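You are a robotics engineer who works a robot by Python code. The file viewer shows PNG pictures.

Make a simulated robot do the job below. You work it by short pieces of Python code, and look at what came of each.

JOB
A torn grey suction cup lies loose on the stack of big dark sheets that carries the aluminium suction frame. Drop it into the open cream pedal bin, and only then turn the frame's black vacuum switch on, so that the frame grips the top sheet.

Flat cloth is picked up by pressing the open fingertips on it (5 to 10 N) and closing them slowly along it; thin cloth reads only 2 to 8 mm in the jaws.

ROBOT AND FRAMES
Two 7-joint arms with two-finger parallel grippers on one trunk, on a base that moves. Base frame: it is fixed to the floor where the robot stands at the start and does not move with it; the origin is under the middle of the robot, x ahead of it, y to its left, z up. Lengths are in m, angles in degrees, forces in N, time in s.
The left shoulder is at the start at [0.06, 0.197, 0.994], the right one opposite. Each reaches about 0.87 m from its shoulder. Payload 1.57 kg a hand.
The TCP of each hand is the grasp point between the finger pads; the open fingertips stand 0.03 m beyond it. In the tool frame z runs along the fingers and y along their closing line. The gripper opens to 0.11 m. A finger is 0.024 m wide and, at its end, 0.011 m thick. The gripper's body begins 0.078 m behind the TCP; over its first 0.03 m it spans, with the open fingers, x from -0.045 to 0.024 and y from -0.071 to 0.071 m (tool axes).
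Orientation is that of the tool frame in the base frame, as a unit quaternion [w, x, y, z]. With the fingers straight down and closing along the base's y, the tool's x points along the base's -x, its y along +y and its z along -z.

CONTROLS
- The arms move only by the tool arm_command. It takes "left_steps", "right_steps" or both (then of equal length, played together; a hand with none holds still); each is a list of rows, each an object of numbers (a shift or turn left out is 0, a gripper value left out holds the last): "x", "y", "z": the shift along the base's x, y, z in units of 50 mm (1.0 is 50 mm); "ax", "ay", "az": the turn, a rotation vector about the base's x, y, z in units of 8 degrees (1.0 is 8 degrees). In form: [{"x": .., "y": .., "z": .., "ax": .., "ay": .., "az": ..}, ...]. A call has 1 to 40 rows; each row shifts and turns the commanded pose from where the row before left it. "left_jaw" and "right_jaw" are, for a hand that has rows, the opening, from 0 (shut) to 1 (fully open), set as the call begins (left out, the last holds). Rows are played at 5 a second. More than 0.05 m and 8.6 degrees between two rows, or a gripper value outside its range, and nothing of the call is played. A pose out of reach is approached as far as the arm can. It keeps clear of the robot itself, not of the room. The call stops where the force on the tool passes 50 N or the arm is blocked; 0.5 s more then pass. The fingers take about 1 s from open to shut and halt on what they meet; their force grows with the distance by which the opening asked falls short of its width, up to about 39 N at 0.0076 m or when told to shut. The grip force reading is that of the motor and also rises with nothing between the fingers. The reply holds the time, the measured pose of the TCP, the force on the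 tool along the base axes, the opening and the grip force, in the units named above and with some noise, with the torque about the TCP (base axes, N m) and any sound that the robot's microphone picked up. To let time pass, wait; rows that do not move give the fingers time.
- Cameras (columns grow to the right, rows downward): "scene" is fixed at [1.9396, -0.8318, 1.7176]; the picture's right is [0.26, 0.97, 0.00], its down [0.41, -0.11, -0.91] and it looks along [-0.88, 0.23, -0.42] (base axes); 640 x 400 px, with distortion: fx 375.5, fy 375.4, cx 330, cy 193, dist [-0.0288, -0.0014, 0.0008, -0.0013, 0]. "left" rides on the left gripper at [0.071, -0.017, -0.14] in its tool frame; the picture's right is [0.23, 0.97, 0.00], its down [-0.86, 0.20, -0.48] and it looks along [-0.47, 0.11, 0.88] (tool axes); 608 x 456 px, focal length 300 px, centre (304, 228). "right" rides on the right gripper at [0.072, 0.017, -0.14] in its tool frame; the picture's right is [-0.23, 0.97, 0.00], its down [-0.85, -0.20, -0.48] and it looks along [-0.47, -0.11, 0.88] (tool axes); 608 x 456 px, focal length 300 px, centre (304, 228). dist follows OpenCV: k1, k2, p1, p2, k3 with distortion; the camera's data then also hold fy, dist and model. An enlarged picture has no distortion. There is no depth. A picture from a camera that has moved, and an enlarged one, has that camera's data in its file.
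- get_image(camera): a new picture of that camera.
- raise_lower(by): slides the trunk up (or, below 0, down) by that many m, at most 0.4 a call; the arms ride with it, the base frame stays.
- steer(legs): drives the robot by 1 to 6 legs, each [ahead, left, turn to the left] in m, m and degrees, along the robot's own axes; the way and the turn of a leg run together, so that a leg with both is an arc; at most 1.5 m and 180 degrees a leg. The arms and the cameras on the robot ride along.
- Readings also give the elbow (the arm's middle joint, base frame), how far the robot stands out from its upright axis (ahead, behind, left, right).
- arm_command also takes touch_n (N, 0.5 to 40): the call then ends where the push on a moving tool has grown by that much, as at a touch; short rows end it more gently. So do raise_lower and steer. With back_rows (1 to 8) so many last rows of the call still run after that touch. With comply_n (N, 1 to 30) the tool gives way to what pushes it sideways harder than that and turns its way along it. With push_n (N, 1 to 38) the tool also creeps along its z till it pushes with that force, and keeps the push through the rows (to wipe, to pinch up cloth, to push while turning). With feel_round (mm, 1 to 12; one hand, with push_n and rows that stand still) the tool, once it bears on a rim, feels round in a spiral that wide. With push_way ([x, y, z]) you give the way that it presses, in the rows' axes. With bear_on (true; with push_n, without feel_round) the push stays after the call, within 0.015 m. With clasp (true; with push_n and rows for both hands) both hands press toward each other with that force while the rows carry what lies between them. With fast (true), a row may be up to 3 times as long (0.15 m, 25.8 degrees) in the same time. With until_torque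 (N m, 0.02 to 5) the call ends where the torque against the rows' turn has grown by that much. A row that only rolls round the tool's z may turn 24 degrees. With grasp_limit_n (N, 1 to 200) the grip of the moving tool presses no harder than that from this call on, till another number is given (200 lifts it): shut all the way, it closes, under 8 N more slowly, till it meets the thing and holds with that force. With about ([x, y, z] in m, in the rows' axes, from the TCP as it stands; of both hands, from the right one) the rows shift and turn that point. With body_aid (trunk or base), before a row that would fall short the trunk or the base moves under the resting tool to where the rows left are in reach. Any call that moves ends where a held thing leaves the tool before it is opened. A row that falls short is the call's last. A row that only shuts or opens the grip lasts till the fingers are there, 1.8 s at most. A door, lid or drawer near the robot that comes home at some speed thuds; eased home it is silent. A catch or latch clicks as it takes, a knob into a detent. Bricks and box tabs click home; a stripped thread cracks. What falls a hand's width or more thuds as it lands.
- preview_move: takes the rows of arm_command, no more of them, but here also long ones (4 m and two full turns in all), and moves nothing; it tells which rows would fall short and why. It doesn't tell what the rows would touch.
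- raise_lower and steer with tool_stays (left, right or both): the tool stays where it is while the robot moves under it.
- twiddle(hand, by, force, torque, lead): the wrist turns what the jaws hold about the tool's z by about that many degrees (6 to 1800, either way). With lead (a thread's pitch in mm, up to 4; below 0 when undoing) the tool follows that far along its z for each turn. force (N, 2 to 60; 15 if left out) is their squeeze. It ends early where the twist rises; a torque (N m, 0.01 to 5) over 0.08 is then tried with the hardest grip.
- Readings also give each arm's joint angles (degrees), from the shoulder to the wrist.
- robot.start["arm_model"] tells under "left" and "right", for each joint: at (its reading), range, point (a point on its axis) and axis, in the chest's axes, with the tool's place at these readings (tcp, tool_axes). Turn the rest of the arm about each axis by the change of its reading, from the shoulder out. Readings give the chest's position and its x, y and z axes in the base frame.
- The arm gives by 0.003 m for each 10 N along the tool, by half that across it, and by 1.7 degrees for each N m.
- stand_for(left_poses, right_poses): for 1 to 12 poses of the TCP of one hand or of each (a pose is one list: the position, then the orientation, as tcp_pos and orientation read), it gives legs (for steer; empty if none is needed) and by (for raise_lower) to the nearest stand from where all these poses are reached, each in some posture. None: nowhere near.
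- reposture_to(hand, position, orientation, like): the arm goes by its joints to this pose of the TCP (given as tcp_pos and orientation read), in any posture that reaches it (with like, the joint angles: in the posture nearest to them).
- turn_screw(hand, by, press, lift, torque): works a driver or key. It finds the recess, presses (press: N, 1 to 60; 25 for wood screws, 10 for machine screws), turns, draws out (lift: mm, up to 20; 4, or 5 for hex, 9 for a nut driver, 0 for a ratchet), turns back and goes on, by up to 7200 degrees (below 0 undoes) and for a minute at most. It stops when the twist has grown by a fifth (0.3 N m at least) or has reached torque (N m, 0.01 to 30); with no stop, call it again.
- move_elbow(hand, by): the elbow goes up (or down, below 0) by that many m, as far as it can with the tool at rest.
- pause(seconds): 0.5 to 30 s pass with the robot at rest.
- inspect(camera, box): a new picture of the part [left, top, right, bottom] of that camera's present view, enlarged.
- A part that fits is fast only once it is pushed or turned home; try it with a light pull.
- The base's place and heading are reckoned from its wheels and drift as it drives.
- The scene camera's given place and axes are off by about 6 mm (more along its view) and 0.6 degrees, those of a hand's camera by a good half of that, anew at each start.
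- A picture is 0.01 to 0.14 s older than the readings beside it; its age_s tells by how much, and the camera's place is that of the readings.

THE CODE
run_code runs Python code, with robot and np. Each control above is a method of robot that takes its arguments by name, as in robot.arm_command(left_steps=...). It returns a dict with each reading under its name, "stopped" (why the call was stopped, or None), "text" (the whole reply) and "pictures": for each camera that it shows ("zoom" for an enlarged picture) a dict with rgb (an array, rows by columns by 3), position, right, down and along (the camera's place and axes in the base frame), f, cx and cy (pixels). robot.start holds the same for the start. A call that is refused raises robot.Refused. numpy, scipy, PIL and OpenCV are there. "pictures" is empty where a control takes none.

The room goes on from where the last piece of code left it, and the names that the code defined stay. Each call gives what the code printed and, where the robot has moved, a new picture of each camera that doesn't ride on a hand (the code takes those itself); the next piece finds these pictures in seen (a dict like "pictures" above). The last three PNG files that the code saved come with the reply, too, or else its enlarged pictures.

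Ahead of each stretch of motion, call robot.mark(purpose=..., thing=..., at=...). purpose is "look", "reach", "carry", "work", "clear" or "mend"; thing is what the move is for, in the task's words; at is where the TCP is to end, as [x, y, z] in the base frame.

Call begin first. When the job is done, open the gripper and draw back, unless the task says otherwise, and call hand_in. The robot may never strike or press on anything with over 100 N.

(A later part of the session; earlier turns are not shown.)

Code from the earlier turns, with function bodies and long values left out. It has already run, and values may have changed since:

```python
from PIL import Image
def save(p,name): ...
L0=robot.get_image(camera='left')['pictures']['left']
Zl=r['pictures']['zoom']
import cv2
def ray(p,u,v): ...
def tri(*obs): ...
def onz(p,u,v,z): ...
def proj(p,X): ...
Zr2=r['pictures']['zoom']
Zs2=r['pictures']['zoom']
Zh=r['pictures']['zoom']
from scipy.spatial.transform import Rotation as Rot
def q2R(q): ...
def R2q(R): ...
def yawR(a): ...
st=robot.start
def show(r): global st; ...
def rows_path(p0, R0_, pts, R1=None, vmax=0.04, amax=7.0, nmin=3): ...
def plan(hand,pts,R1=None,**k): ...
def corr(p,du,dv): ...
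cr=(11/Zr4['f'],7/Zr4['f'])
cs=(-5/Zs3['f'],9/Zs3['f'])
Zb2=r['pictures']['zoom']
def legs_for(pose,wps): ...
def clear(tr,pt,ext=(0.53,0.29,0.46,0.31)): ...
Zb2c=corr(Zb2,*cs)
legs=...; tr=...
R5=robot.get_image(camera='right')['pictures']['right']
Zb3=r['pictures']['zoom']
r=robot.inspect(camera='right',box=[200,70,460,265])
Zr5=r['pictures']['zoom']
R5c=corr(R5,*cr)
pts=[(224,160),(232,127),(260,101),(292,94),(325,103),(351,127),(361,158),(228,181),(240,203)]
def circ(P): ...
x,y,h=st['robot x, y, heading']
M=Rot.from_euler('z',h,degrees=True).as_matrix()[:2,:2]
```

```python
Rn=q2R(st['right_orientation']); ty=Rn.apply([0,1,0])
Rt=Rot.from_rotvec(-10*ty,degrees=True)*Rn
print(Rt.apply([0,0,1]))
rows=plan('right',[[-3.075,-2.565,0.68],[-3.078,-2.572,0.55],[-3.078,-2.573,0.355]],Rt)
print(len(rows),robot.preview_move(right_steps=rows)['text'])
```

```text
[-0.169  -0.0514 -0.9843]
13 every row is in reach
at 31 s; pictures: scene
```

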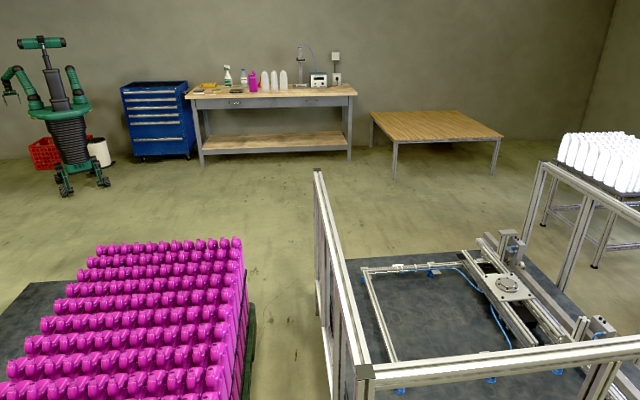

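```python
robot.mark(purpose='carry',thing='torn grey suction cup',at=[-3.078,-2.573,0.355])
r=robot.arm_command(right_steps=rows); show(r)
R6=robot.get_image(camera='right')['pictures']['right']; save(R6,'r.png')
r=robot.inspect(camera='scene',box=[50,100,130,180]); save(r['pictures']['zoom'],'z1.png')
```

```text
t: 34.3
left_tcp_pos: [-2.7282, -3.1527, 0.9143]
left_orientation: [-0.001, 0.973, 0.229, 0.001]
left_force: [-0.7, 0.8, 0.2]
left_torque: [0.02, -0.06, 0.0]
left_grip_width: 0.1101
left_grip_force: 0.0
left_joint angles: [19.2, 23.9, -6.1, 92.3, 2.9, 64.0, -26.0]
left_elbow: [-2.5468, -2.9204, 1.2624]
right_tcp_pos: [-3.0777, -2.5718, 0.3522]
right_orientation: [0.011, 0.983, 0.163, -0.086]
right_force: [0.5, -0.3, 0.1]
right_torque: [0.03, 0.0, -0.02]
right_grip_width: 0.04
right_grip_force: 9.7
right_joint angles: [11.3, 107.4, -1.4, 50.2, 7.2, 12.4, -10.3]
right_elbow: [-2.8871, -2.5266, 0.8689]
right joints allow a turn about the tool's z of: [220.0, -210.0]
trunk travel left (down, up): [-0.489, 0.501]
robot x, y, heading: [-2.4746, -2.5988, -153.7]
stands out: [0.562, 0.33, 0.451, 0.352]
chest position: [-2.4737, -2.6022, 0.9938]
chest axes: [[-0.8955, -0.445, -0.0026], [0.445, -0.8955, -0.0001], [-0.0023, -0.0012, 1.0]]
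at 34 s; pictures: scene, r.png, z1.png
```

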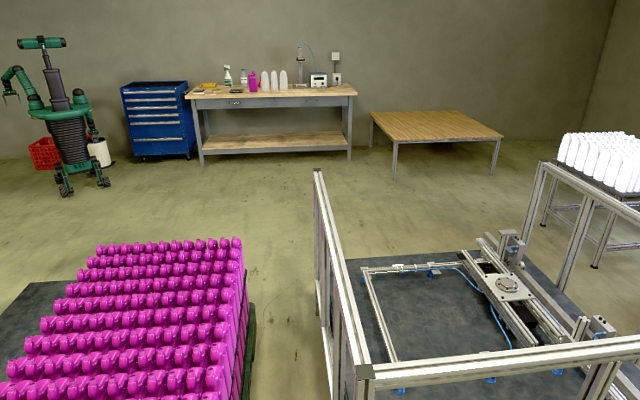

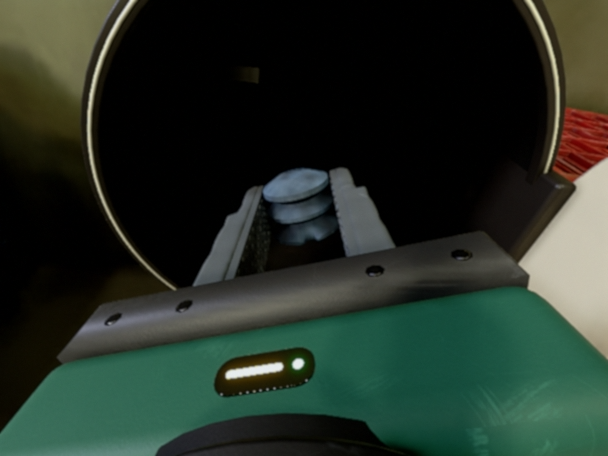

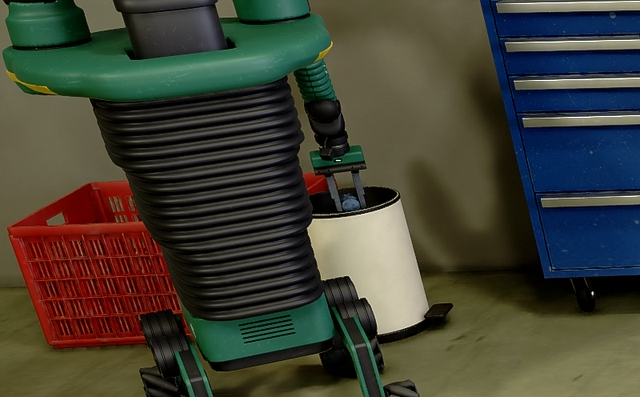

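```python
robot.mark(purpose='clear',thing='torn grey suction cup',at=[-3.078,-2.573,0.355])
r=robot.arm_command(right_steps=[{}],right_jaw=0.85); show(r)
R7=robot.get_image(camera='right')['pictures']['right']; save(R7,'r.png')
Image.fromarray((255*(R7['rgb']/255.)**0.4).astype('uint8')).save('rb.png')
```

```text
t: 35.3
left_tcp_pos: [-2.7282, -3.1528, 0.9142]
left_orientation: [-0.001, 0.973, 0.229, 0.001]
left_force: [0.2, 0.5, 0.8]
left_mean force: [-0.08, -0.25, 0.26]
left_torque: [-0.03, 0.02, -0.01]
left_grip_width: 0.1101
left_grip_force: 0.1
left_joint angles: [19.2, 23.9, -6.1, 92.3, 2.9, 64.0, -26.0]
left_elbow: [-2.5468, -2.9204, 1.2624]
right_tcp_pos: [-3.0782, -2.5733, 0.3534]
right_orientation: [0.011, 0.983, 0.164, -0.086]
right_force: [0.0, -0.1, 0.2]
right_mean force: [0.04, -0.16, -0.03]
right_torque: [-0.01, -0.03, -0.02]
right_grip_width: 0.0939
right_grip_force: 0.1
right_joint angles: [11.1, 107.3, -1.5, 50.3, 7.3, 12.5, -10.1]
right_elbow: [-2.8902, -2.5227, 0.8699]
right joints allow a turn about the tool's z of: [220.0, -210.0]
trunk travel left (down, up): [-0.489, 0.501]
robot x, y, heading: [-2.4746, -2.5988, -153.7]
stands out: [0.562, 0.33, 0.451, 0.358]
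chest position: [-2.4736, -2.6023, 0.9938]
chest axes: [[-0.8955, -0.445, -0.0026], [0.445, -0.8955, -0.0002], [-0.0022, -0.0013, 1.0]]
heard: thud
at 35 s; pictures: scene, r.png, rb.png
```

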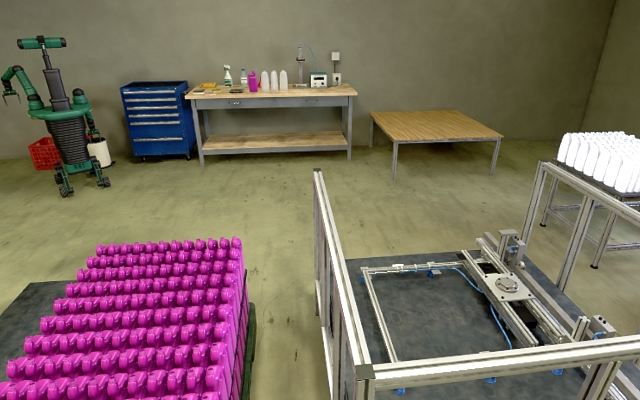

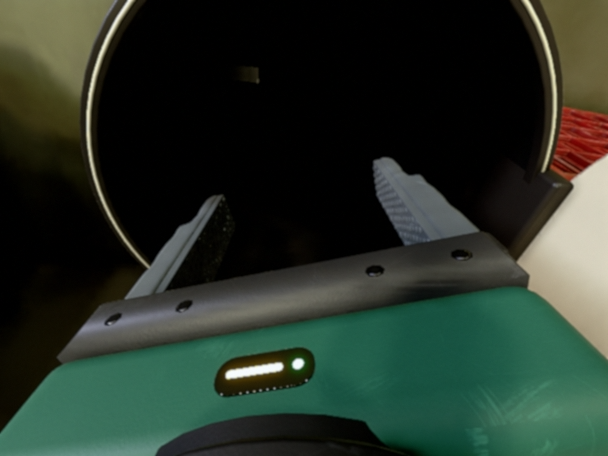

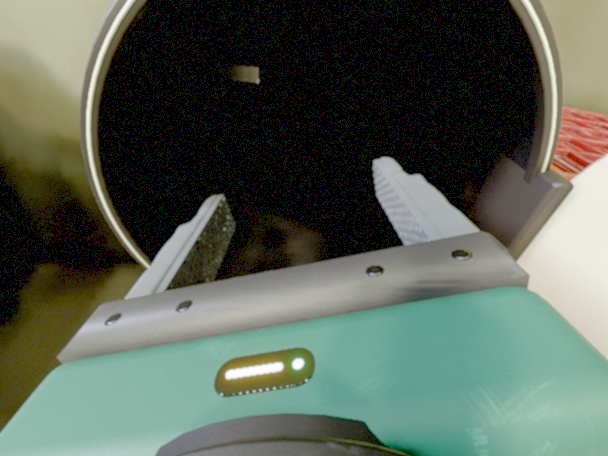

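```python
print(proj(R7,[-3.08,-2.58,0.03]))
acc=[np.asarray(robot.inspect(camera='right',box=[180,20,440,215])['pictures']['zoom']['rgb'],float) for i in range(8)]
m=cv2.GaussianBlur(np.mean(acc,0),(0,0),2); print(np.percentile(m,[5,50,90,99]))
Image.fromarray(np.clip(m*25,0,255).astype('uint8')).save('rb.png')
Image.fromarray(acc[0].astype('uint8')).save('r.png')
```

```text
[301.8  82.2]
[  0.2063   0.2748   5.0859 169.5892]
at 35 s; pictures: rb.png, r.png
```

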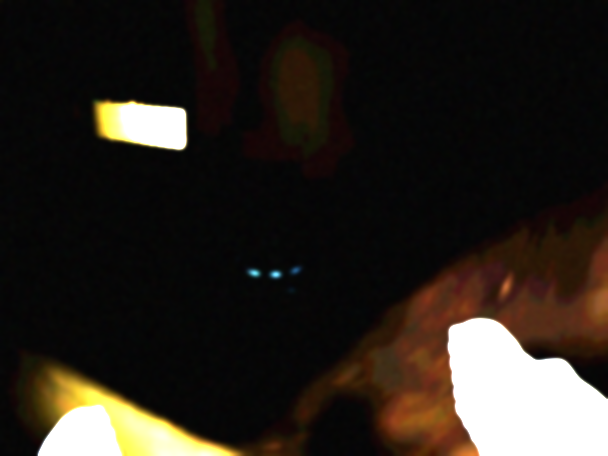

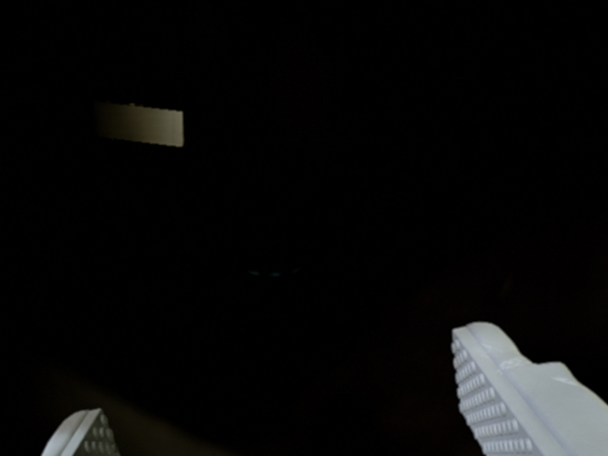

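```python
x,y,h=st['robot x, y, heading']; M=Rot.from_euler('z',h,degrees=True).as_matrix()[:2,:2]
g=np.r_[np.array([x,y])+M@[0.42,-0.21],0.82]
robot.mark(purpose='clear',thing='cream pedal bin',at=g.tolist())
rows=plan('right',[[-3.07,-2.565,0.55],[-3.04,-2.555,0.75],g],yawR(h-5),vmax=0.048)
r=robot.arm_command(right_steps=rows); show(r)
save(robot.get_image(camera='right')['pictures']['right'],'r.png')
S1=seen['scene']; S1c=corr(S1,*cs)
print('stack corners',tri((corr(Zh,*cr),120,85),(S1c,321,261)),tri((L0,524,93),(corr(Zs2,*cs),497,112)))
for z in (0.42,0.44): print([onz(S1c,u,v,z) for u,v in [(346,259),(470,250)]],[onz(corr(Zh,*cr),u,v,z) for u,v in [(120,85),(470,45)]],onz(L0,524,93,z))
print('left post',onz(S1c,541,162,1.01))
legs,tr=legs_for(st['robot x, y, heading'],[(-2.18,-2.40,-180),(-1.93,-2.0,-240),(-1.64,-1.4,-297),(-1.10,-0.33,-297),(-0.27,0.21,-367.7)])
print(legs)
for pt in [(0.18,-0.436),(-0.05,-0.8),(0.36,0.85),(-2.7,-1.35),(-3.1,-2.1)]: print(pt,clear(tr,pt))
```

```text
t: 38.4
left_tcp_pos: [-2.728, -3.153, 0.9141]
left_orientation: [-0.001, 0.973, 0.229, 0.001]
left_force: [-0.3, -0.4, -0.8]
left_torque: [-0.01, 0.04, 0.01]
left_grip_width: 0.1101
left_grip_force: 0.0
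left_joint angles: [19.2, 24.0, -6.1, 92.2, 2.8, 64.0, -26.0]
left_elbow: [-2.5448, -2.923, 1.2646]
right_tcp_pos: [-2.9433, -2.5942, 0.8192]
right_orientation: [0.0, 0.982, 0.187, -0.002]
right_force: [-0.2, 0.8, 0.5]
right_torque: [-0.02, 0.01, 0.03]
right_grip_width: 0.0939
right_grip_force: 0.0
right_joint angles: [-1.0, 18.3, -4.5, 121.6, 2.2, 39.9, 0.0]
right_elbow: [-2.7308, -2.5091, 1.2794]
right joints allow a turn about the tool's z of: [180.0, -230.0]
trunk travel left (down, up): [-0.489, 0.501]
robot x, y, heading: [-2.4746, -2.5987, -153.7]
stands out: [0.526, 0.33, 0.451, 0.299]
chest position: [-2.4733, -2.6026, 0.9934]
chest axes: [[-0.8956, -0.4449, -0.002], [0.4449, -0.8956, -0.0005], [-0.0016, -0.0014, 1.0]]
stack corners (array([ 0.1823, -0.4169,  0.4263]), [0.0113, 0.0113]) (array([0.3551, 0.7931, 0.423 ]), [0.0058, 0.0058])
[array([ 0.1775, -0.2726,  0.42  ]), array([0.285, 0.495, 0.42 ])] [array([ 0.1884, -0.4097,  0.42  ]), array([ 0.228 , -0.1177,  0.42  ])] [0.3528 0.7887 0.42  ]
[array([ 0.2046, -0.2812,  0.44  ]), array([0.3105, 0.4745, 0.44  ])] [array([ 0.1924, -0.3966,  0.44  ]), array([ 0.2307, -0.1146,  0.44  ])] [0.3544 0.7753 0.44  ]
left post [0.3878 0.7678 1.01  ]
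[[-0.335, -0.128, -26.3], [-0.017, -0.494, -60.0], [0.617, -0.319, -57.0], [1.199, 0.005, 0.0], [1.051, 0.099, -70.7]]
(0.18, -0.436) 0.276
(-0.05, -0.8) 0.666
(0.36, 0.85) 0.245
(-2.7, -1.35) 0.216
(-3.1, -2.1) 0.264
at 38 s; pictures: scene, r.png
```

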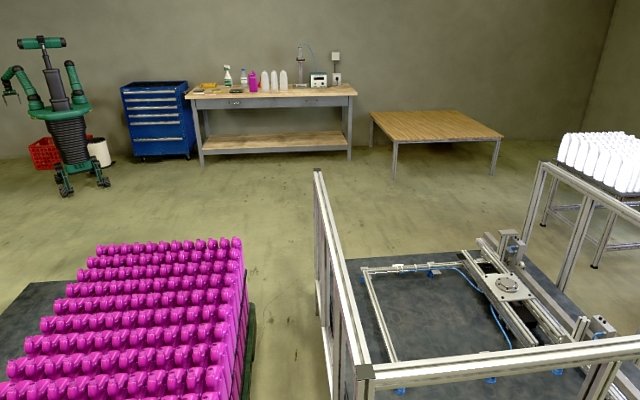

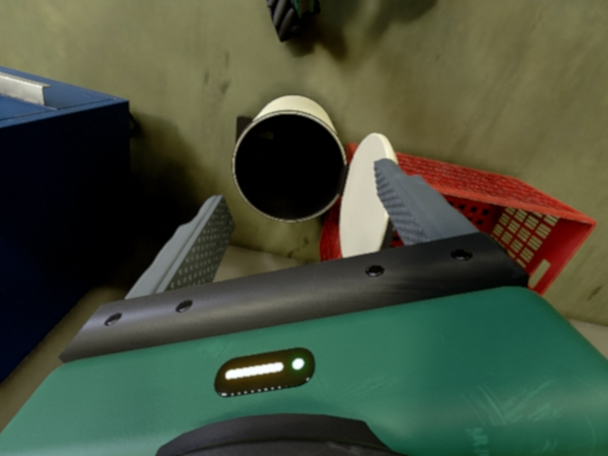

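```python
legs,tr=legs_for(st['robot x, y, heading'],[(-2.12,-2.44,-180),(-1.83,-2.05,-240),(-1.58,-1.45,-295),(-1.14,-0.45,-295),(-0.50,0.13,-345)])
print(legs)
for pt in [(0.18,-0.436),(0.38,0.78),(-2.7,-1.35),(-3.07,-2.12)]: print(pt,clear(tr,pt))
robot.mark(purpose='reach',thing='black vacuum switch',at=[-0.14,0.62,0.914])
r=robot.steer(legs=legs); show(r)
L1=robot.get_image(camera='left')['pictures']['left']; save(L1,'l.png')
R8=robot.get_image(camera='right')['pictures']['right']; save(R8,'r.png')
r=robot.inspect(camera='scene',box=[320,100,540,240]); Zs4=r['pictures']['zoom']; save(Zs4,'z1.png')
```

```text
[[-0.385, -0.075, -26.3], [-0.059, -0.506, -60.0], [0.612, -0.287, -55.0], [1.092, 0.024, 0.0], [0.891, 0.034, -50.0]]
(0.18, -0.436) 0.417
(0.38, 0.78) 0.492
(-2.7, -1.35) 0.32
(-3.07, -2.12) 0.266
t: 56.3
left_tcp_pos: [-0.3842, 0.7853, 0.9137]
left_orientation: [0.0, -0.189, 0.982, -0.001]
left_force: [-0.5, 0.0, -0.3]
left_torque: [-0.01, -0.03, 0.02]
left_grip_width: 0.1101
left_grip_force: 0.0
left_joint angles: [19.2, 23.9, -6.1, 92.3, 2.8, 64.0, -26.0]
left_elbow: [-0.585, 0.5688, 1.2646]
right_tcp_pos: [-0.2126, 0.2135, 0.8199]
right_orientation: [0.002, -0.148, 0.989, 0.0]
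right_force: [-1.1, 0.5, 0.4]
right_torque: [0.0, -0.01, -0.03]
right_grip_width: 0.0939
right_grip_force: 0.1
right_joint angles: [-1.0, 18.3, -4.5, 121.5, 2.2, 40.0, 0.0]
right_elbow: [-0.4321, 0.145, 1.2793]
trunk travel left (down, up): [-0.489, 0.501]
robot x, y, heading: [-0.6805, 0.2554, 21.9]
stands out: [0.525, 0.304, 0.451, 0.302]
chest position: [-0.6803, 0.2586, 0.9936]
chest axes: [[0.9276, 0.3736, -0.0016], [-0.3736, 0.9276, -0.0006], [0.0012, 0.0012, 1.0]]
cut short: leg 2, 3, 5
at 56 s; pictures: scene, l.png, r.png, z1.png
```

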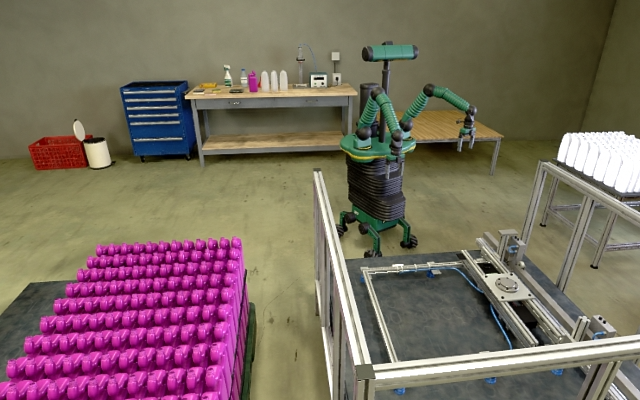

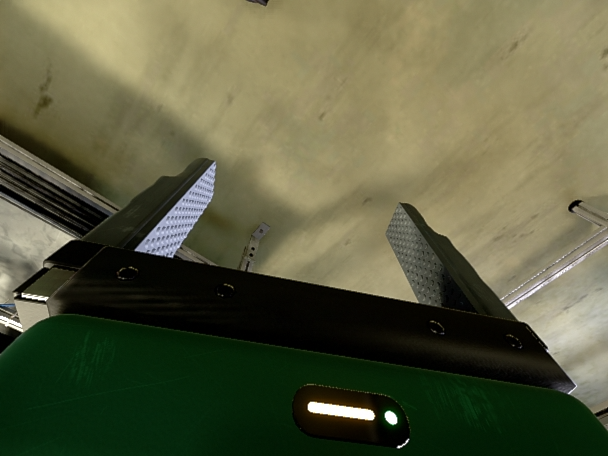

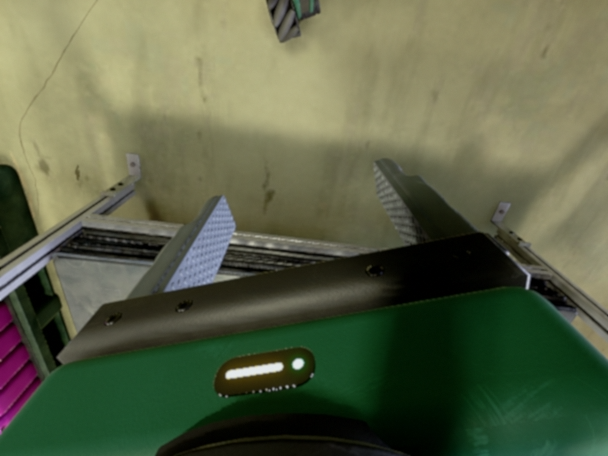

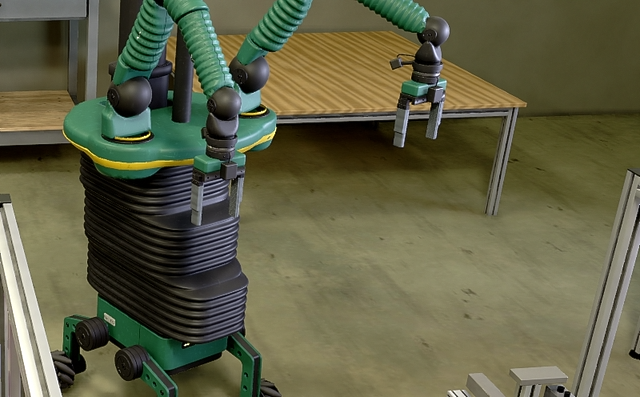

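```python
R8c=corr(R8,*cr); Zs4c=corr(Zs4,*cs)
a=onz(R8c,133,163,0.005); b=onz(R8c,502,210,0.005); b2=onz(L1,262,231,0.005)
print('feet now',a,b,b2,'dir',np.degrees(np.arctan2(*(b-a)[:2])),np.degrees(np.arctan2(*(b2-a)[:2])),'start',onz(corr(Zh,*cr),289,49,0.005))
print('stack corner now',onz(R8c,55,255,0.425))
print('tips scene',onz(Zs4c,215,220,0.79),st['right_tcp_pos'],onz(Zs4c,415,142,0.884),st['left_tcp_pos'])
x,y,h=st['robot x, y, heading']; M=Rot.from_euler('z',h,degrees=True).as_matrix()[:2,:2]
print('wheel front',M.T@(onz(R8c,290,40,0.06)[:2]-[x,y]))
r=robot.inspect(camera='right',box=[0,120,304,348]); Zr8=r['pictures']['zoom']; save(Zr8,'z1.png')
r=robot.inspect(camera='scene',box=[467,252,507,277]); Zk=r['pictures']['zoom']; save(Zk,'z2.png')
Image.fromarray((255*(Zl['rgb']/255.)**0.5).astype('uint8')).save('z3.png')
```

```text
feet now [ 0.0423 -0.3174  0.005 ] [0.1271 0.9501 0.005 ] [0.1305 0.9388 0.005 ] dir 3.827575748191111 4.016245969086806 start [ 0.1193 -0.4284  0.005 ]
stack corner now [ 0.1155 -0.295   0.425 ]
tips scene [-0.0983  0.1248  0.79  ] [-0.2126, 0.2135, 0.8199] [-0.2301  0.7108  0.884 ] [-0.3842, 0.7853, 0.9137]
wheel front [ 0.2959 -0.2016]
at 56 s; pictures: z1.png, z2.png, z3.png
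```

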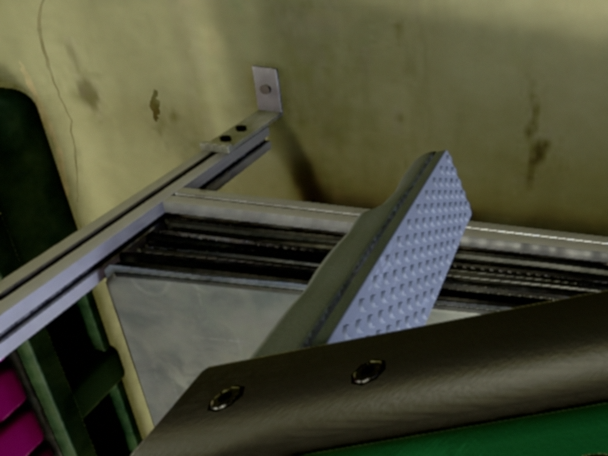

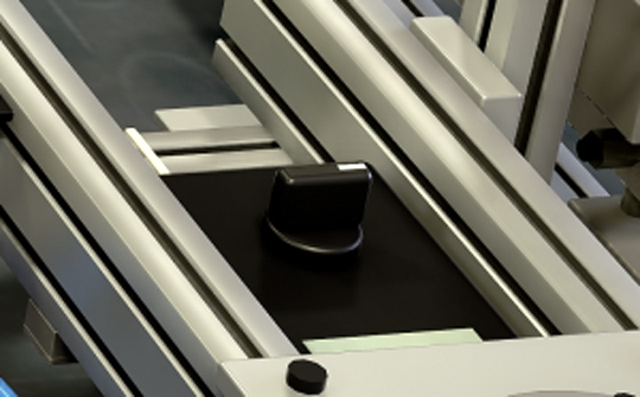

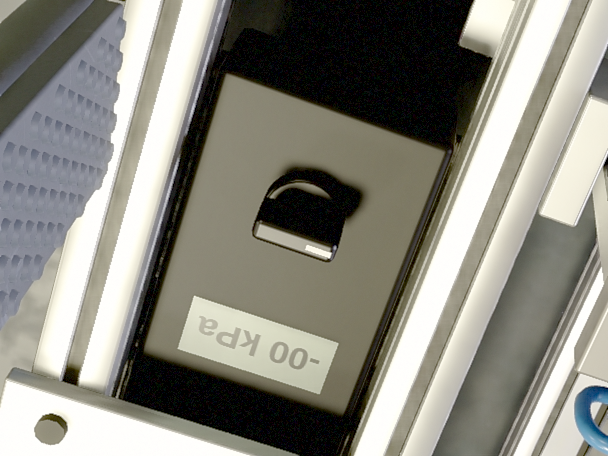

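```python
Zs2c=corr(Zs2,*cs); Zkc=corr(Zk,*cs); Zr2c=corr(Zr2,*cr)
p=np.array(st['left_tcp_pos']);Rr=q2R(st['left_orientation']);w=st['left_grip_width']
for sy in (-1,1):
  for sx in (-1,1): print(sy,sx,proj(L1,p+Rr.apply([sx*0.012,sy*w/2,0.03])))
k1=tri((Zl,253,228),(Zr2c,376,294),(Zkc,280,173)); k2=tri((Zl,334,253),(Zr2c,476,288),(Zkc,371,167)); print(k1,k2)
K=(k1[0]+k2[0])/2
Mn=Rot.from_euler('z',8,degrees=True)
for nm,o in dict(cap1=((Zs2c,366,3),(L0,326,213)),cap2=((Zs2c,388,25),(L0,318,241)),cap3=((Zs2c,491,19),(L0,378,260)),railR=((Zs2c,170,121),(L0,252,118)),railL=((Zs2c,266,101),(L0,313,133)),bolt=((Zs2c,294,280),(Zl,51,429))).items():
    X,e=tri(*o); print(nm,X,e,Mn.apply(X-K))
T=Rot.from_euler('z',4.1,degrees=True)
Ko=T.apply(K-[0.1193,-0.4284,0])+[0.0423,-0.3174,0]; print('knob odom',Ko)
r=robot.inspect(camera='left',box=[160,120,440,330]); Zl1=r['pictures']['zoom']; save(Zl1,'z1.png')
for sy in (-1,1):
  for sx in (-1,1): print(sy,sx,proj(Zl1,p+Rr.apply([sx*0.012,sy*w/2,0.03])))
```

```text
-1 -1 [211.2 198.4]
-1 1 [214.7 161.2]
1 -1 [379.5 233.8]
1 1 [392.8 201.1]
(array([0.6339, 0.3148, 0.6001]), [0.0013, 0.001, 0.0009]) (array([0.6386, 0.3456, 0.5996]), [0.0021, 0.0004, 0.0018])
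cap1 [0.553  0.4271 0.7243] [0.0019, 0.0019] [-0.0959  0.0844  0.1245]
cap2 [0.5906 0.4242 0.7259] [0.0016, 0.0016] [-0.0583  0.0867  0.126 ]
cap3 [0.6036 0.5121 0.7248] [0.0012, 0.0012] [-0.0576  0.1756  0.1249]
railR [0.4888 0.3043 0.5845] [0.001, 0.001] [-0.1424 -0.0462 -0.0153]
railL [0.4893 0.399  0.59  ] [0.0027, 0.0027] [-0.1551  0.0477 -0.0099]
bolt [0.7366 0.2497 0.6053] [0.0016, 0.0016] [ 0.1106 -0.0658  0.0054]
knob odom [0.5037 0.4762 0.5998]
-1 -1 [111.3 170.2]
-1 1 [118.9  89.5]
1 -1 [476.6 247.1]
1 1 [505.6 176.2]
at 56 s; pictures: z1.png
```

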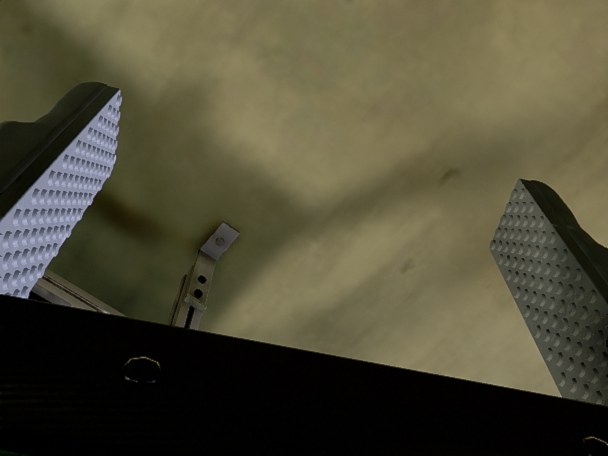

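```python
cl=(-9/Zl1['f'],2/Zl1['f'])
legs,tr=legs_for(st['robot x, y, heading'],[(-0.132,0.299,-3.9)])
print(legs)
robot.mark(purpose='reach',thing='black vacuum switch',at=[0.369,0.646,0.914])
r=robot.steer(legs=legs); show(r)
L2=robot.get_image(camera='left')['pictures']['left']; save(L2,'l.png')
R9=robot.get_image(camera='right')['pictures']['right']; save(R9,'r.png')
print(proj(L2,Ko),proj(R9,Ko))
```

```text
[[0.553, -0.043, -25.8]]
t: 59.7
left_tcp_pos: [0.3506, 0.6627, 0.9147]
left_orientation: [-0.001, 0.024, 1.0, 0.0]
left_force: [0.5, 1.3, -0.3]
left_torque: [0.03, 0.01, 0.0]
left_grip_width: 0.1101
left_grip_force: 0.0
left_joint angles: [19.2, 24.0, -6.1, 92.2, 2.9, 64.0, -26.0]
left_elbow: [0.0757, 0.5482, 1.2624]
right_tcp_pos: [0.265, 0.0717, 0.8203]
right_orientation: [0.001, 0.067, 0.998, 0.0]
right_force: [0.9, -0.8, 0.0]
right_torque: [0.0, 0.04, -0.01]
right_grip_width: 0.0939
right_grip_force: 0.1
right_joint angles: [-1.0, 18.4, -4.5, 121.4, 2.2, 40.0, 0.0]
right_elbow: [0.0397, 0.0959, 1.2809]
trunk travel left (down, up): [-0.489, 0.501]
robot x, y, heading: [-0.1434, 0.3057, -3.0]
stands out: [0.526, 0.32, 0.451, 0.292]
chest position: [-0.1411, 0.3053, 0.9934]
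chest axes: [[0.9988, -0.0482, -0.0026], [0.0482, 0.9988, -0.0006], [0.0026, 0.0004, 1.0]]
[175.4 198.3] [662.7 197.2]
at 60 s; pictures: scene, l.png, r.png
```

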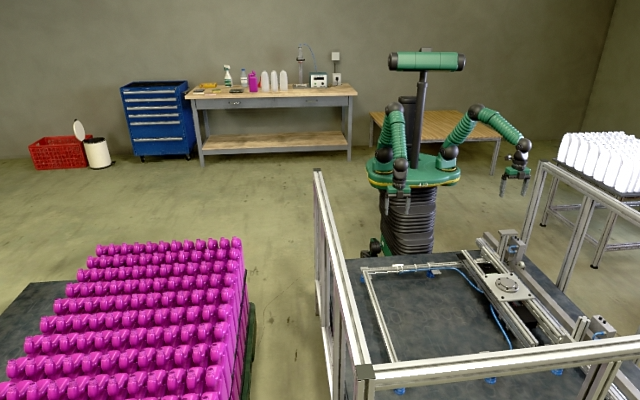

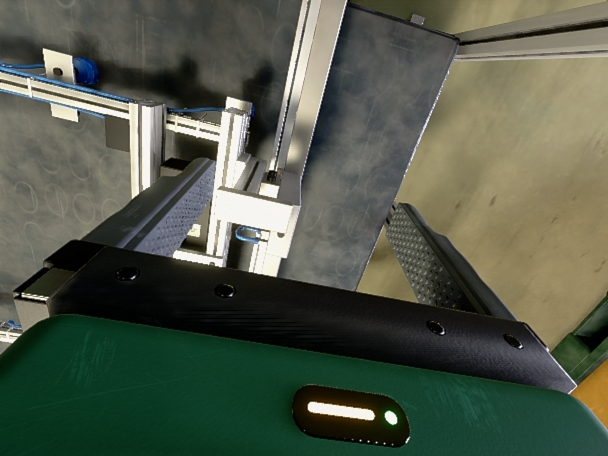

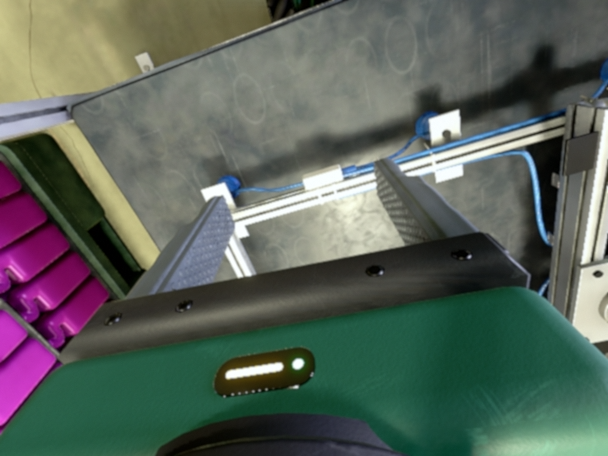

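```python
L2c=corr(L2,*cl); L0c=corr(L0,*cl)
pairs=[((326,213),(218,188),0.725),((318,241),(216,218),0.725),((378,260),(286,233),0.725),((147,69),(58,72),0.51),((524,93),(459,40),0.423),((252,118),(164,104),0.595)]
A=np.array([onz(L0c,*a,z) for a,b,z in pairs])[:,:2]; B=np.array([onz(L2c,*b,z) for a,b,z in pairs])[:,:2]
a0,b0=A.mean(0),B.mean(0); H=(A-a0).T@(B-b0); th=np.arctan2(H[0,1]-H[1,0],H[0,0]+H[1,1]); Mm=np.array([[np.cos(th),-np.sin(th)],[np.sin(th),np.cos(th)]])
print(np.degrees(th),(A-a0)@Mm.T+b0-B)
K0=onz(L0c,*proj(L0,K),0.598); Kn=np.r_[Mm@(K0[:2]-a0)+b0,0.598]; print(K0,Kn)
yaw0=90-8+np.degrees(th)
rows=plan('left',[[Kn[0]-0.02,Kn[1],0.92],[Kn[0],Kn[1],0.85],[Kn[0],Kn[1],0.665]],yawR(yaw0))
print(len(rows),robot.preview_move(left_steps=rows+[dict(z=-0.55)]*2+[dict(az=-1)]*12)['text'])
```

```text
4.73381810096631 [[-0.0014  0.0005]
 [-0.0004  0.005 ]
 [-0.0025  0.0029]
 [ 0.0002  0.0012]
 [ 0.0021  0.0036]
 [ 0.0021 -0.0132]]
[0.6406 0.3235 0.598 ] [0.5146 0.4793 0.598 ]
15 every row is in reach
at 60 s; pictures: scene
```

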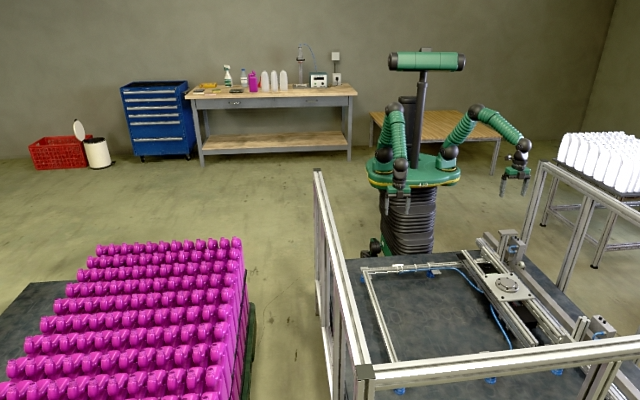

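```python
robot.mark(purpose='reach',thing='black vacuum switch',at=[0.513,0.481,0.608])
rows=plan('left',[[0.495,0.481,0.92],[0.513,0.481,0.85],[0.513,0.481,0.665]],yawR(yaw0))
r=robot.arm_command(left_steps=rows,left_jaw=0.36); show(r)
L3=robot.get_image(camera='left')['pictures']['left']; save(L3,'l.png')
r=robot.inspect(camera='left',box=[220,110,400,245]); Zl3=r['pictures']['zoom']; save(Zl3,'z1.png')
r=robot.inspect(camera='scene',box=[445,215,545,280]); Zs5=r['pictures']['zoom']; save(Zs5,'z2.png')
p=np.array(st['left_tcp_pos']);Rr=q2R(st['left_orientation']);w=st['left_grip_width']
for sy in (-1,1):
  for sx in (-1,1): print(sy,sx,proj(Zl3,p+Rr.apply([sx*0.012,sy*w/2,0.03])))
```

```text
t: 63.9
left_tcp_pos: [0.5096, 0.48, 0.6666]
left_orientation: [0.0, -0.688, 0.726, 0.002]
left_force: [0.0, 0.6, 0.4]
left_torque: [-0.01, 0.02, 0.03]
left_grip_width: 0.0397
left_grip_force: 0.0
left_joint angles: [-6.4, 73.0, -16.5, 52.1, 18.8, 56.9, 80.7]
left_elbow: [0.2319, 0.4635, 1.0511]
right_tcp_pos: [0.2668, 0.0701, 0.8186]
right_orientation: [0.001, 0.067, 0.998, 0.0]
right_force: [0.0, -0.2, 0.2]
right_torque: [0.01, -0.02, 0.0]
right_grip_width: 0.0939
right_grip_force: 0.1
right_joint angles: [-1.0, 18.3, -4.5, 121.6, 2.2, 40.0, 0.0]
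right_elbow: [0.0355, 0.0998, 1.2777]
left joints allow a turn about the tool's z of: [280.0, -100.0]
trunk travel left (down, up): [-0.489, 0.501]
robot x, y, heading: [-0.1436, 0.3057, -3.0]
stands out: [0.701, 0.32, 0.302, 0.292]
chest position: [-0.1406, 0.3056, 0.9931]
chest axes: [[0.9988, -0.0481, -0.0026], [0.0481, 0.9988, 0.0001], [0.0026, -0.0002, 1.0]]
-1 -1 [170.8 342.9]
-1 1 [194.9 221.4]
1 -1 [377.7 386. ]
1 1 [414. 270.]
at 64 s; pictures: scene, l.png, z1.png, z2.png
```

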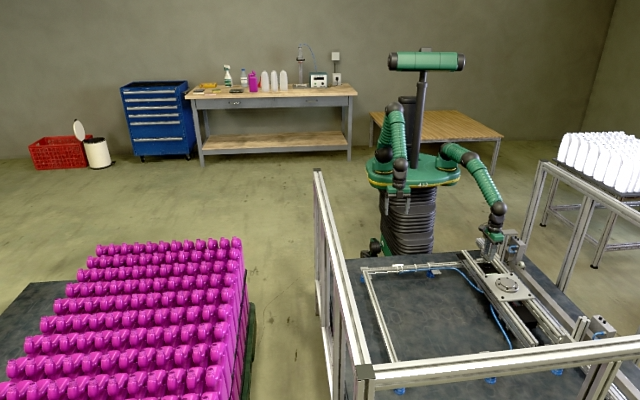

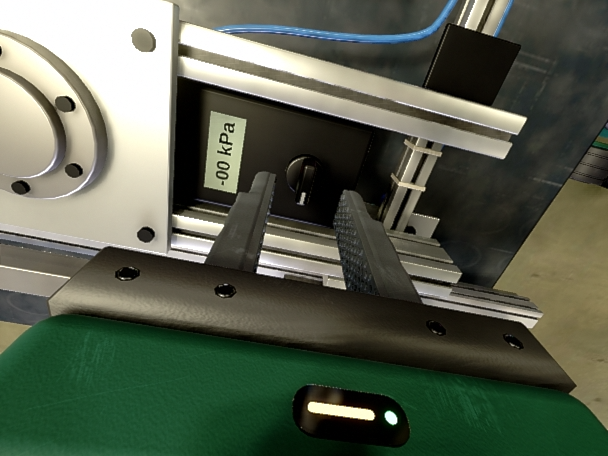

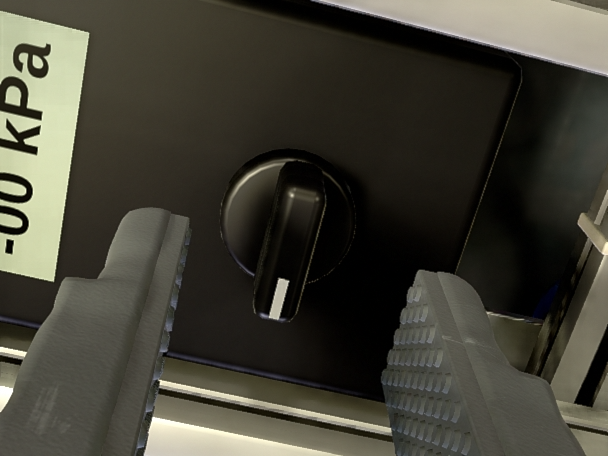

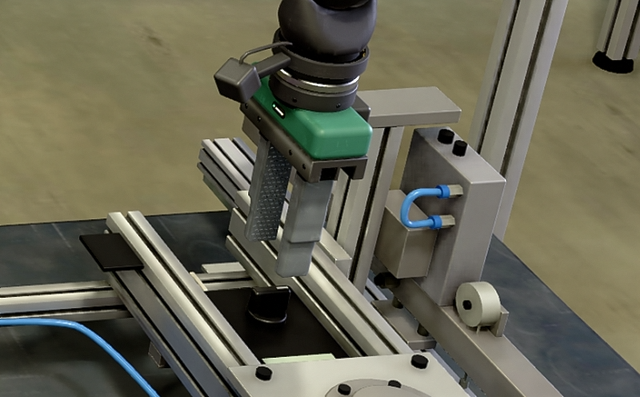

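```python
Z=corr(Zl3,-1/Zl3['f'],3/Zl3['f'])
# scene camera moved into the present reckoning, tied to the fingertips
Tt=Rot.from_euler('z',np.degrees(th),degrees=True)
Sx=dict(Zs5)
for k in ('right','down','along'): Sx[k]=Tt.apply(Zs5[k])
Sx['position']=np.r_[Mm@(Zs5['position'][:2]-a0)+b0,Zs5['position'][2]]
tips=[proj(Sx,p+Rr.apply([0,sy*w/2,0.03])) for sy in (-1,1)]; print(tips,proj(Sx,p+Rr.apply([0,-w/2-0.011,0.03])))
off=(tips[1]-[261,239]+proj(Sx,p+Rr.apply([0,-w/2-0.011,0.03]))-[292,277])/2; print(off)
Sxc=corr(Sx,*(off/Sx['f']))
print('top',tri((Z,289,257),(Sxc,271,289)))
print('base',tri((Z,288,217),(Sxc,267,312)))
print('display corner',tri((Z,89,32),(Sxc,263,360)),tri((Z,55,281),(Sxc,331,354)))
for z in (0.595,0.60):
    e1,e2=onz(Z,304,192,z),onz(Z,274,320,z); print(e1,e2,(e1+e2)/2,np.degrees(np.arctan2(*(e2-e1)[1::-1])))
for z in (0.572,0.577): print(onz(Z,288,217,z))
```

```text
[array([278.7, 274.4]), array([254.7, 246.7])] [285.5 282.3]
[-6.4  6.5]
top (array([0.5091, 0.4852, 0.6005]), [0.0003, 0.0003])
base (array([0.5097, 0.4847, 0.5777]), [0.0011, 0.0011])
display corner (array([0.5601, 0.4526, 0.5705]), [0.0009, 0.0009]) (array([0.5631, 0.5124, 0.5708]), [0.0, 0.0])
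[0.508  0.4718 0.595 ] [0.5092 0.5025 0.595 ] [0.5086 0.4871 0.595 ] 87.761565103157
[0.5083 0.4703 0.6   ] [0.5096 0.5002 0.6   ] [0.509  0.4852 0.6   ] 87.5104470780007
[0.5089 0.4855 0.572 ]
[0.5092 0.4839 0.577 ]
at 64 s; pictures: none, as the robot has not moved
```

```python
robot.mark(purpose='reach',thing='black vacuum switch',at=[0.5092,0.485,0.612])
rows=plan('left',[[0.5092,0.485,0.64],[0.5092,0.485,0.6125]],yawR(87.3),vmax=0.02)
r=robot.arm_command(left_steps=rows,touch_n=5); show(r)
save(robot.get_image(camera='left')['pictures']['left'],'l0.png')
if not r['stopped'] and np.linalg.norm(np.array(r['left_tcp_pos'])-[0.5092,0.485,0.6125])<0.003:
    r=robot.arm_command(left_steps=[{}],left_jaw=0.0,grasp_limit_n=20); show(r)
save(robot.get_image(camera='left')['pictures']['left'],'l.png')
save(robot.inspect(camera='scene',box=[445,215,545,280])['pictures']['zoom'],'z2.png')
```

```text
t: 66.6
left_tcp_pos: [0.5109, 0.4859, 0.6117]
left_orientation: [0.001, -0.687, 0.726, 0.0]
left_force: [0.4, 0.4, 0.1]
left_torque: [0.01, 0.0, -0.01]
left_grip_width: 0.0397
left_grip_force: 0.1
left_joint angles: [-5.0, 80.8, -15.8, 46.6, 19.2, 54.1, 80.7]
left_elbow: [0.2349, 0.4665, 1.0083]
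right_tcp_pos: [0.2669, 0.0701, 0.8185]
right_orientation: [0.001, 0.067, 0.998, 0.0]
right_force: [-0.4, -0.3, -0.2]
right_torque: [-0.02, -0.02, 0.03]
right_grip_width: 0.0939
right_grip_force: 0.0
right_joint angles: [-1.0, 18.3, -4.5, 121.6, 2.2, 40.0, 0.0]
right_elbow: [0.0355, 0.0998, 1.2777]
left joints allow a turn about the tool's z of: [280.0, -100.0]
trunk travel left (down, up): [-0.489, 0.501]
robot x, y, heading: [-0.1436, 0.3057, -3.0]
stands out: [0.701, 0.32, 0.302, 0.292]
chest position: [-0.1405, 0.3057, 0.9931]
chest axes: [[0.9988, -0.0481, -0.0027], [0.0481, 0.9988, 0.0001], [0.0027, -0.0002, 1.0]]
t: 68.3
left_tcp_pos: [0.5097, 0.4856, 0.6126]
left_orientation: [0.001, -0.687, 0.727, 0.0]
left_force: [-2.3, 0.7, 2.7]
left_mean force: [-1.41, 0.07, 0.38]
left_torque: [0.06, 0.03, -0.33]
left_grip_width: 0.01
left_grip_force: 22.5
left_joint angles: [-5.1, 80.7, -15.7, 46.8, 19.2, 54.3, 80.6]
left_elbow: [0.2364, 0.4677, 1.0111]
right_tcp_pos: [0.2666, 0.0701, 0.8187]
right_orientation: [0.001, 0.067, 0.998, 0.0]
right_force: [-0.5, -0.2, -0.1]
right_mean force: [-0.28, 0.15, -0.22]
right_torque: [-0.01, 0.01, 0.02]
right_grip_width: 0.0939
right_grip_force: 0.0
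right_joint angles: [-1.0, 18.3, -4.5, 121.5, 2.2, 40.0, 0.0]
right_elbow: [0.0389, 0.0977, 1.2789]
left joints allow a turn about the tool's z of: [280.0, -100.0]
trunk travel left (down, up): [-0.489, 0.501]
robot x, y, heading: [-0.1436, 0.3057, -3.0]
stands out: [0.7, 0.32, 0.302, 0.292]
chest position: [-0.141, 0.3056, 0.9931]
chest axes: [[0.9988, -0.0481, -0.0022], [0.0481, 0.9988, 0.0001], [0.0022, -0.0003, 1.0]]
at 68 s; pictures: scene, l0.png, l.png, z2.png
```

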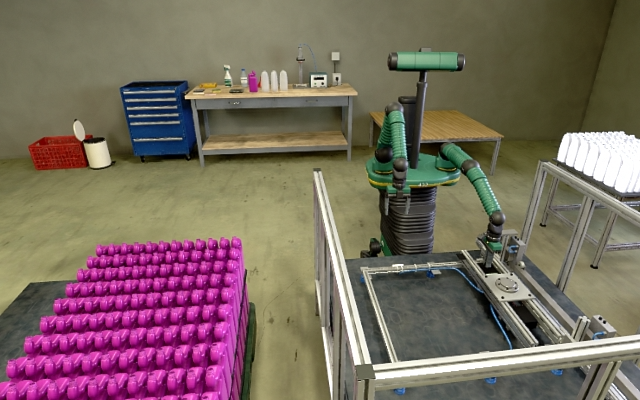

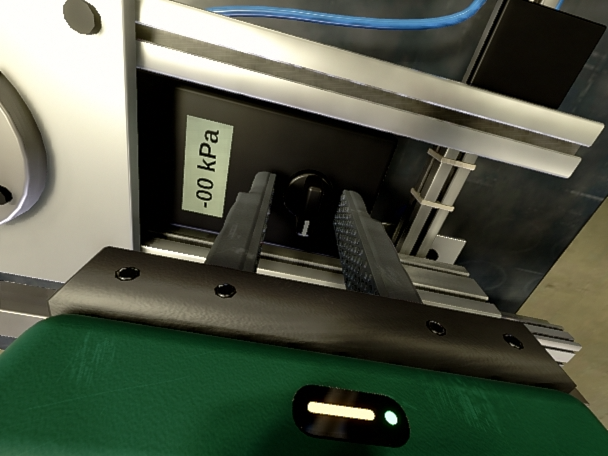

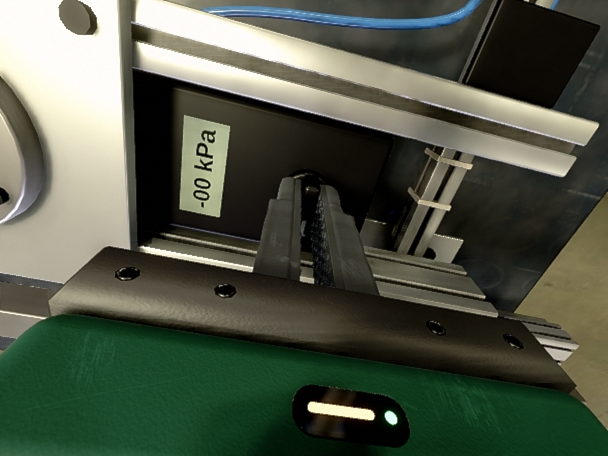

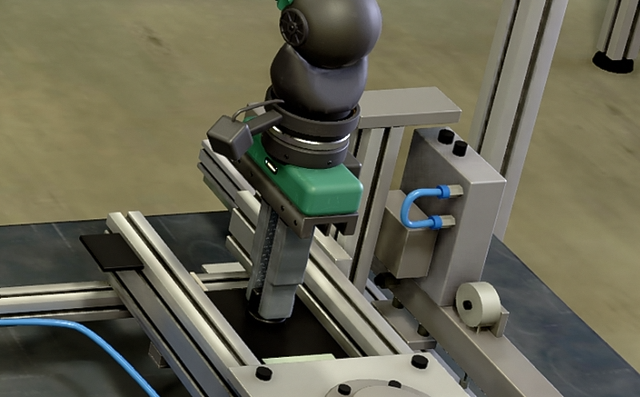

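```python
robot.mark(purpose='work',thing='black vacuum switch',at=[0.5095,0.4855,0.6125])
r=robot.arm_command(left_steps=[dict(az=-5/8)]*18,until_torque=0.8); show(r)
save(robot.get_image(camera='left')['pictures']['left'],'l.png')
save(robot.inspect(camera='scene',box=[445,215,545,280])['pictures']['zoom'],'z2.png')
```

```text
t: 72.3
left_tcp_pos: [0.5112, 0.4848, 0.6127]
left_orientation: [0.001, 0.025, 1.0, 0.0]
left_force: [-0.9, 0.0, 0.9]
left_torque: [0.0, 0.02, 0.02]
left_grip_width: 0.01
left_grip_force: 22.8
left_joint angles: [1.0, 80.3, -0.8, 45.8, 1.0, 53.8, -1.8]
left_elbow: [0.2368, 0.4893, 1.0131]
right_tcp_pos: [0.2668, 0.0701, 0.8186]
right_orientation: [0.001, 0.067, 0.998, 0.0]
right_force: [-0.3, -0.7, 0.0]
right_torque: [-0.02, 0.0, 0.02]
right_grip_width: 0.0939
right_grip_force: 0.0
right_joint angles: [-1.0, 18.3, -4.5, 121.5, 2.2, 40.0, 0.0]
right_elbow: [0.0378, 0.0962, 1.2786]
left joints allow a turn about the tool's z of: [180.0, -190.0]
trunk travel left (down, up): [-0.489, 0.501]
robot x, y, heading: [-0.1436, 0.3057, -3.0]
stands out: [0.69, 0.32, 0.302, 0.292]
chest position: [-0.1408, 0.3057, 0.9931]
chest axes: [[0.9988, -0.0481, -0.0024], [0.0481, 0.9988, 0.0001], [0.0024, -0.0002, 1.0]]
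heard: click
at 72 s; pictures: scene, l.png, z2.png
```

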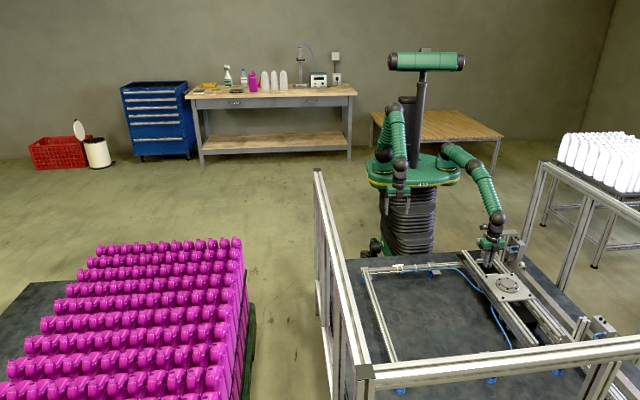

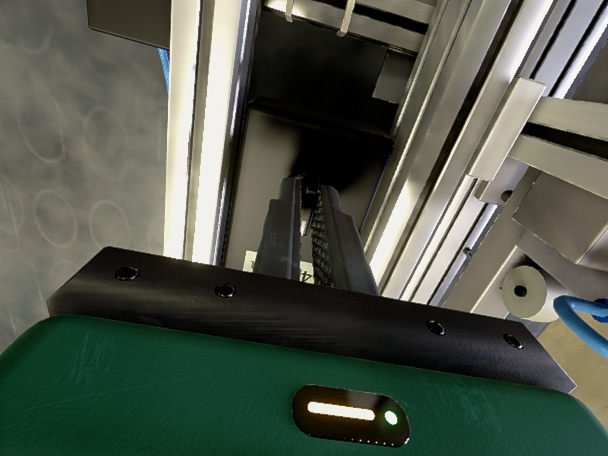

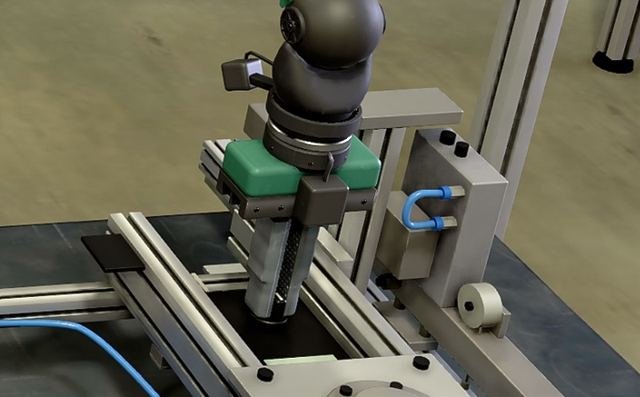

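```python
robot.mark(purpose='clear',thing='black vacuum switch',at=[0.42,0.49,0.87])
r=robot.arm_command(left_steps=[{}],left_jaw=0.34); show(r)
save(robot.get_image(camera='left')['pictures']['left'],'l.png')
z=robot.inspect(camera='left',box=[210,160,410,310])['pictures']['zoom']; Image.fromarray(z['rgb']).rotate(180).save('z1.png')
```

```text
t: 73.1
left_tcp_pos: [0.5106, 0.4842, 0.6109]
left_orientation: [-0.001, 0.025, 1.0, -0.001]
left_force: [0.2, 0.2, -0.9]
left_mean force: [-0.54, -0.4, 0.3]
left_torque: [-0.03, 0.0, 0.03]
left_grip_width: 0.0368
left_grip_force: 0.1
left_joint angles: [1.0, 80.4, -0.8, 45.6, 1.0, 53.9, -1.9]
left_elbow: [0.2403, 0.4896, 1.0107]
right_tcp_pos: [0.2669, 0.0702, 0.8186]
right_orientation: [0.001, 0.067, 0.998, 0.0]
right_force: [-0.4, -0.2, -0.5]
right_mean force: [0.03, -0.23, 0.15]
right_torque: [-0.04, 0.02, 0.03]
right_grip_width: 0.0939
right_grip_force: 0.1
right_joint angles: [-1.0, 18.3, -4.5, 121.6, 2.2, 40.0, 0.0]
right_elbow: [0.0378, 0.0962, 1.2786]
left joints allow a turn about the tool's z of: [180.0, -190.0]
trunk travel left (down, up): [-0.489, 0.501]
robot x, y, heading: [-0.1436, 0.3057, -3.0]
stands out: [0.69, 0.32, 0.302, 0.292]
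chest position: [-0.1405, 0.3057, 0.9931]
chest axes: [[0.9988, -0.0481, -0.0027], [0.0481, 0.9988, 0.0], [0.0027, -0.0002, 1.0]]
at 73 s; pictures: scene, l.png, z1.png
```

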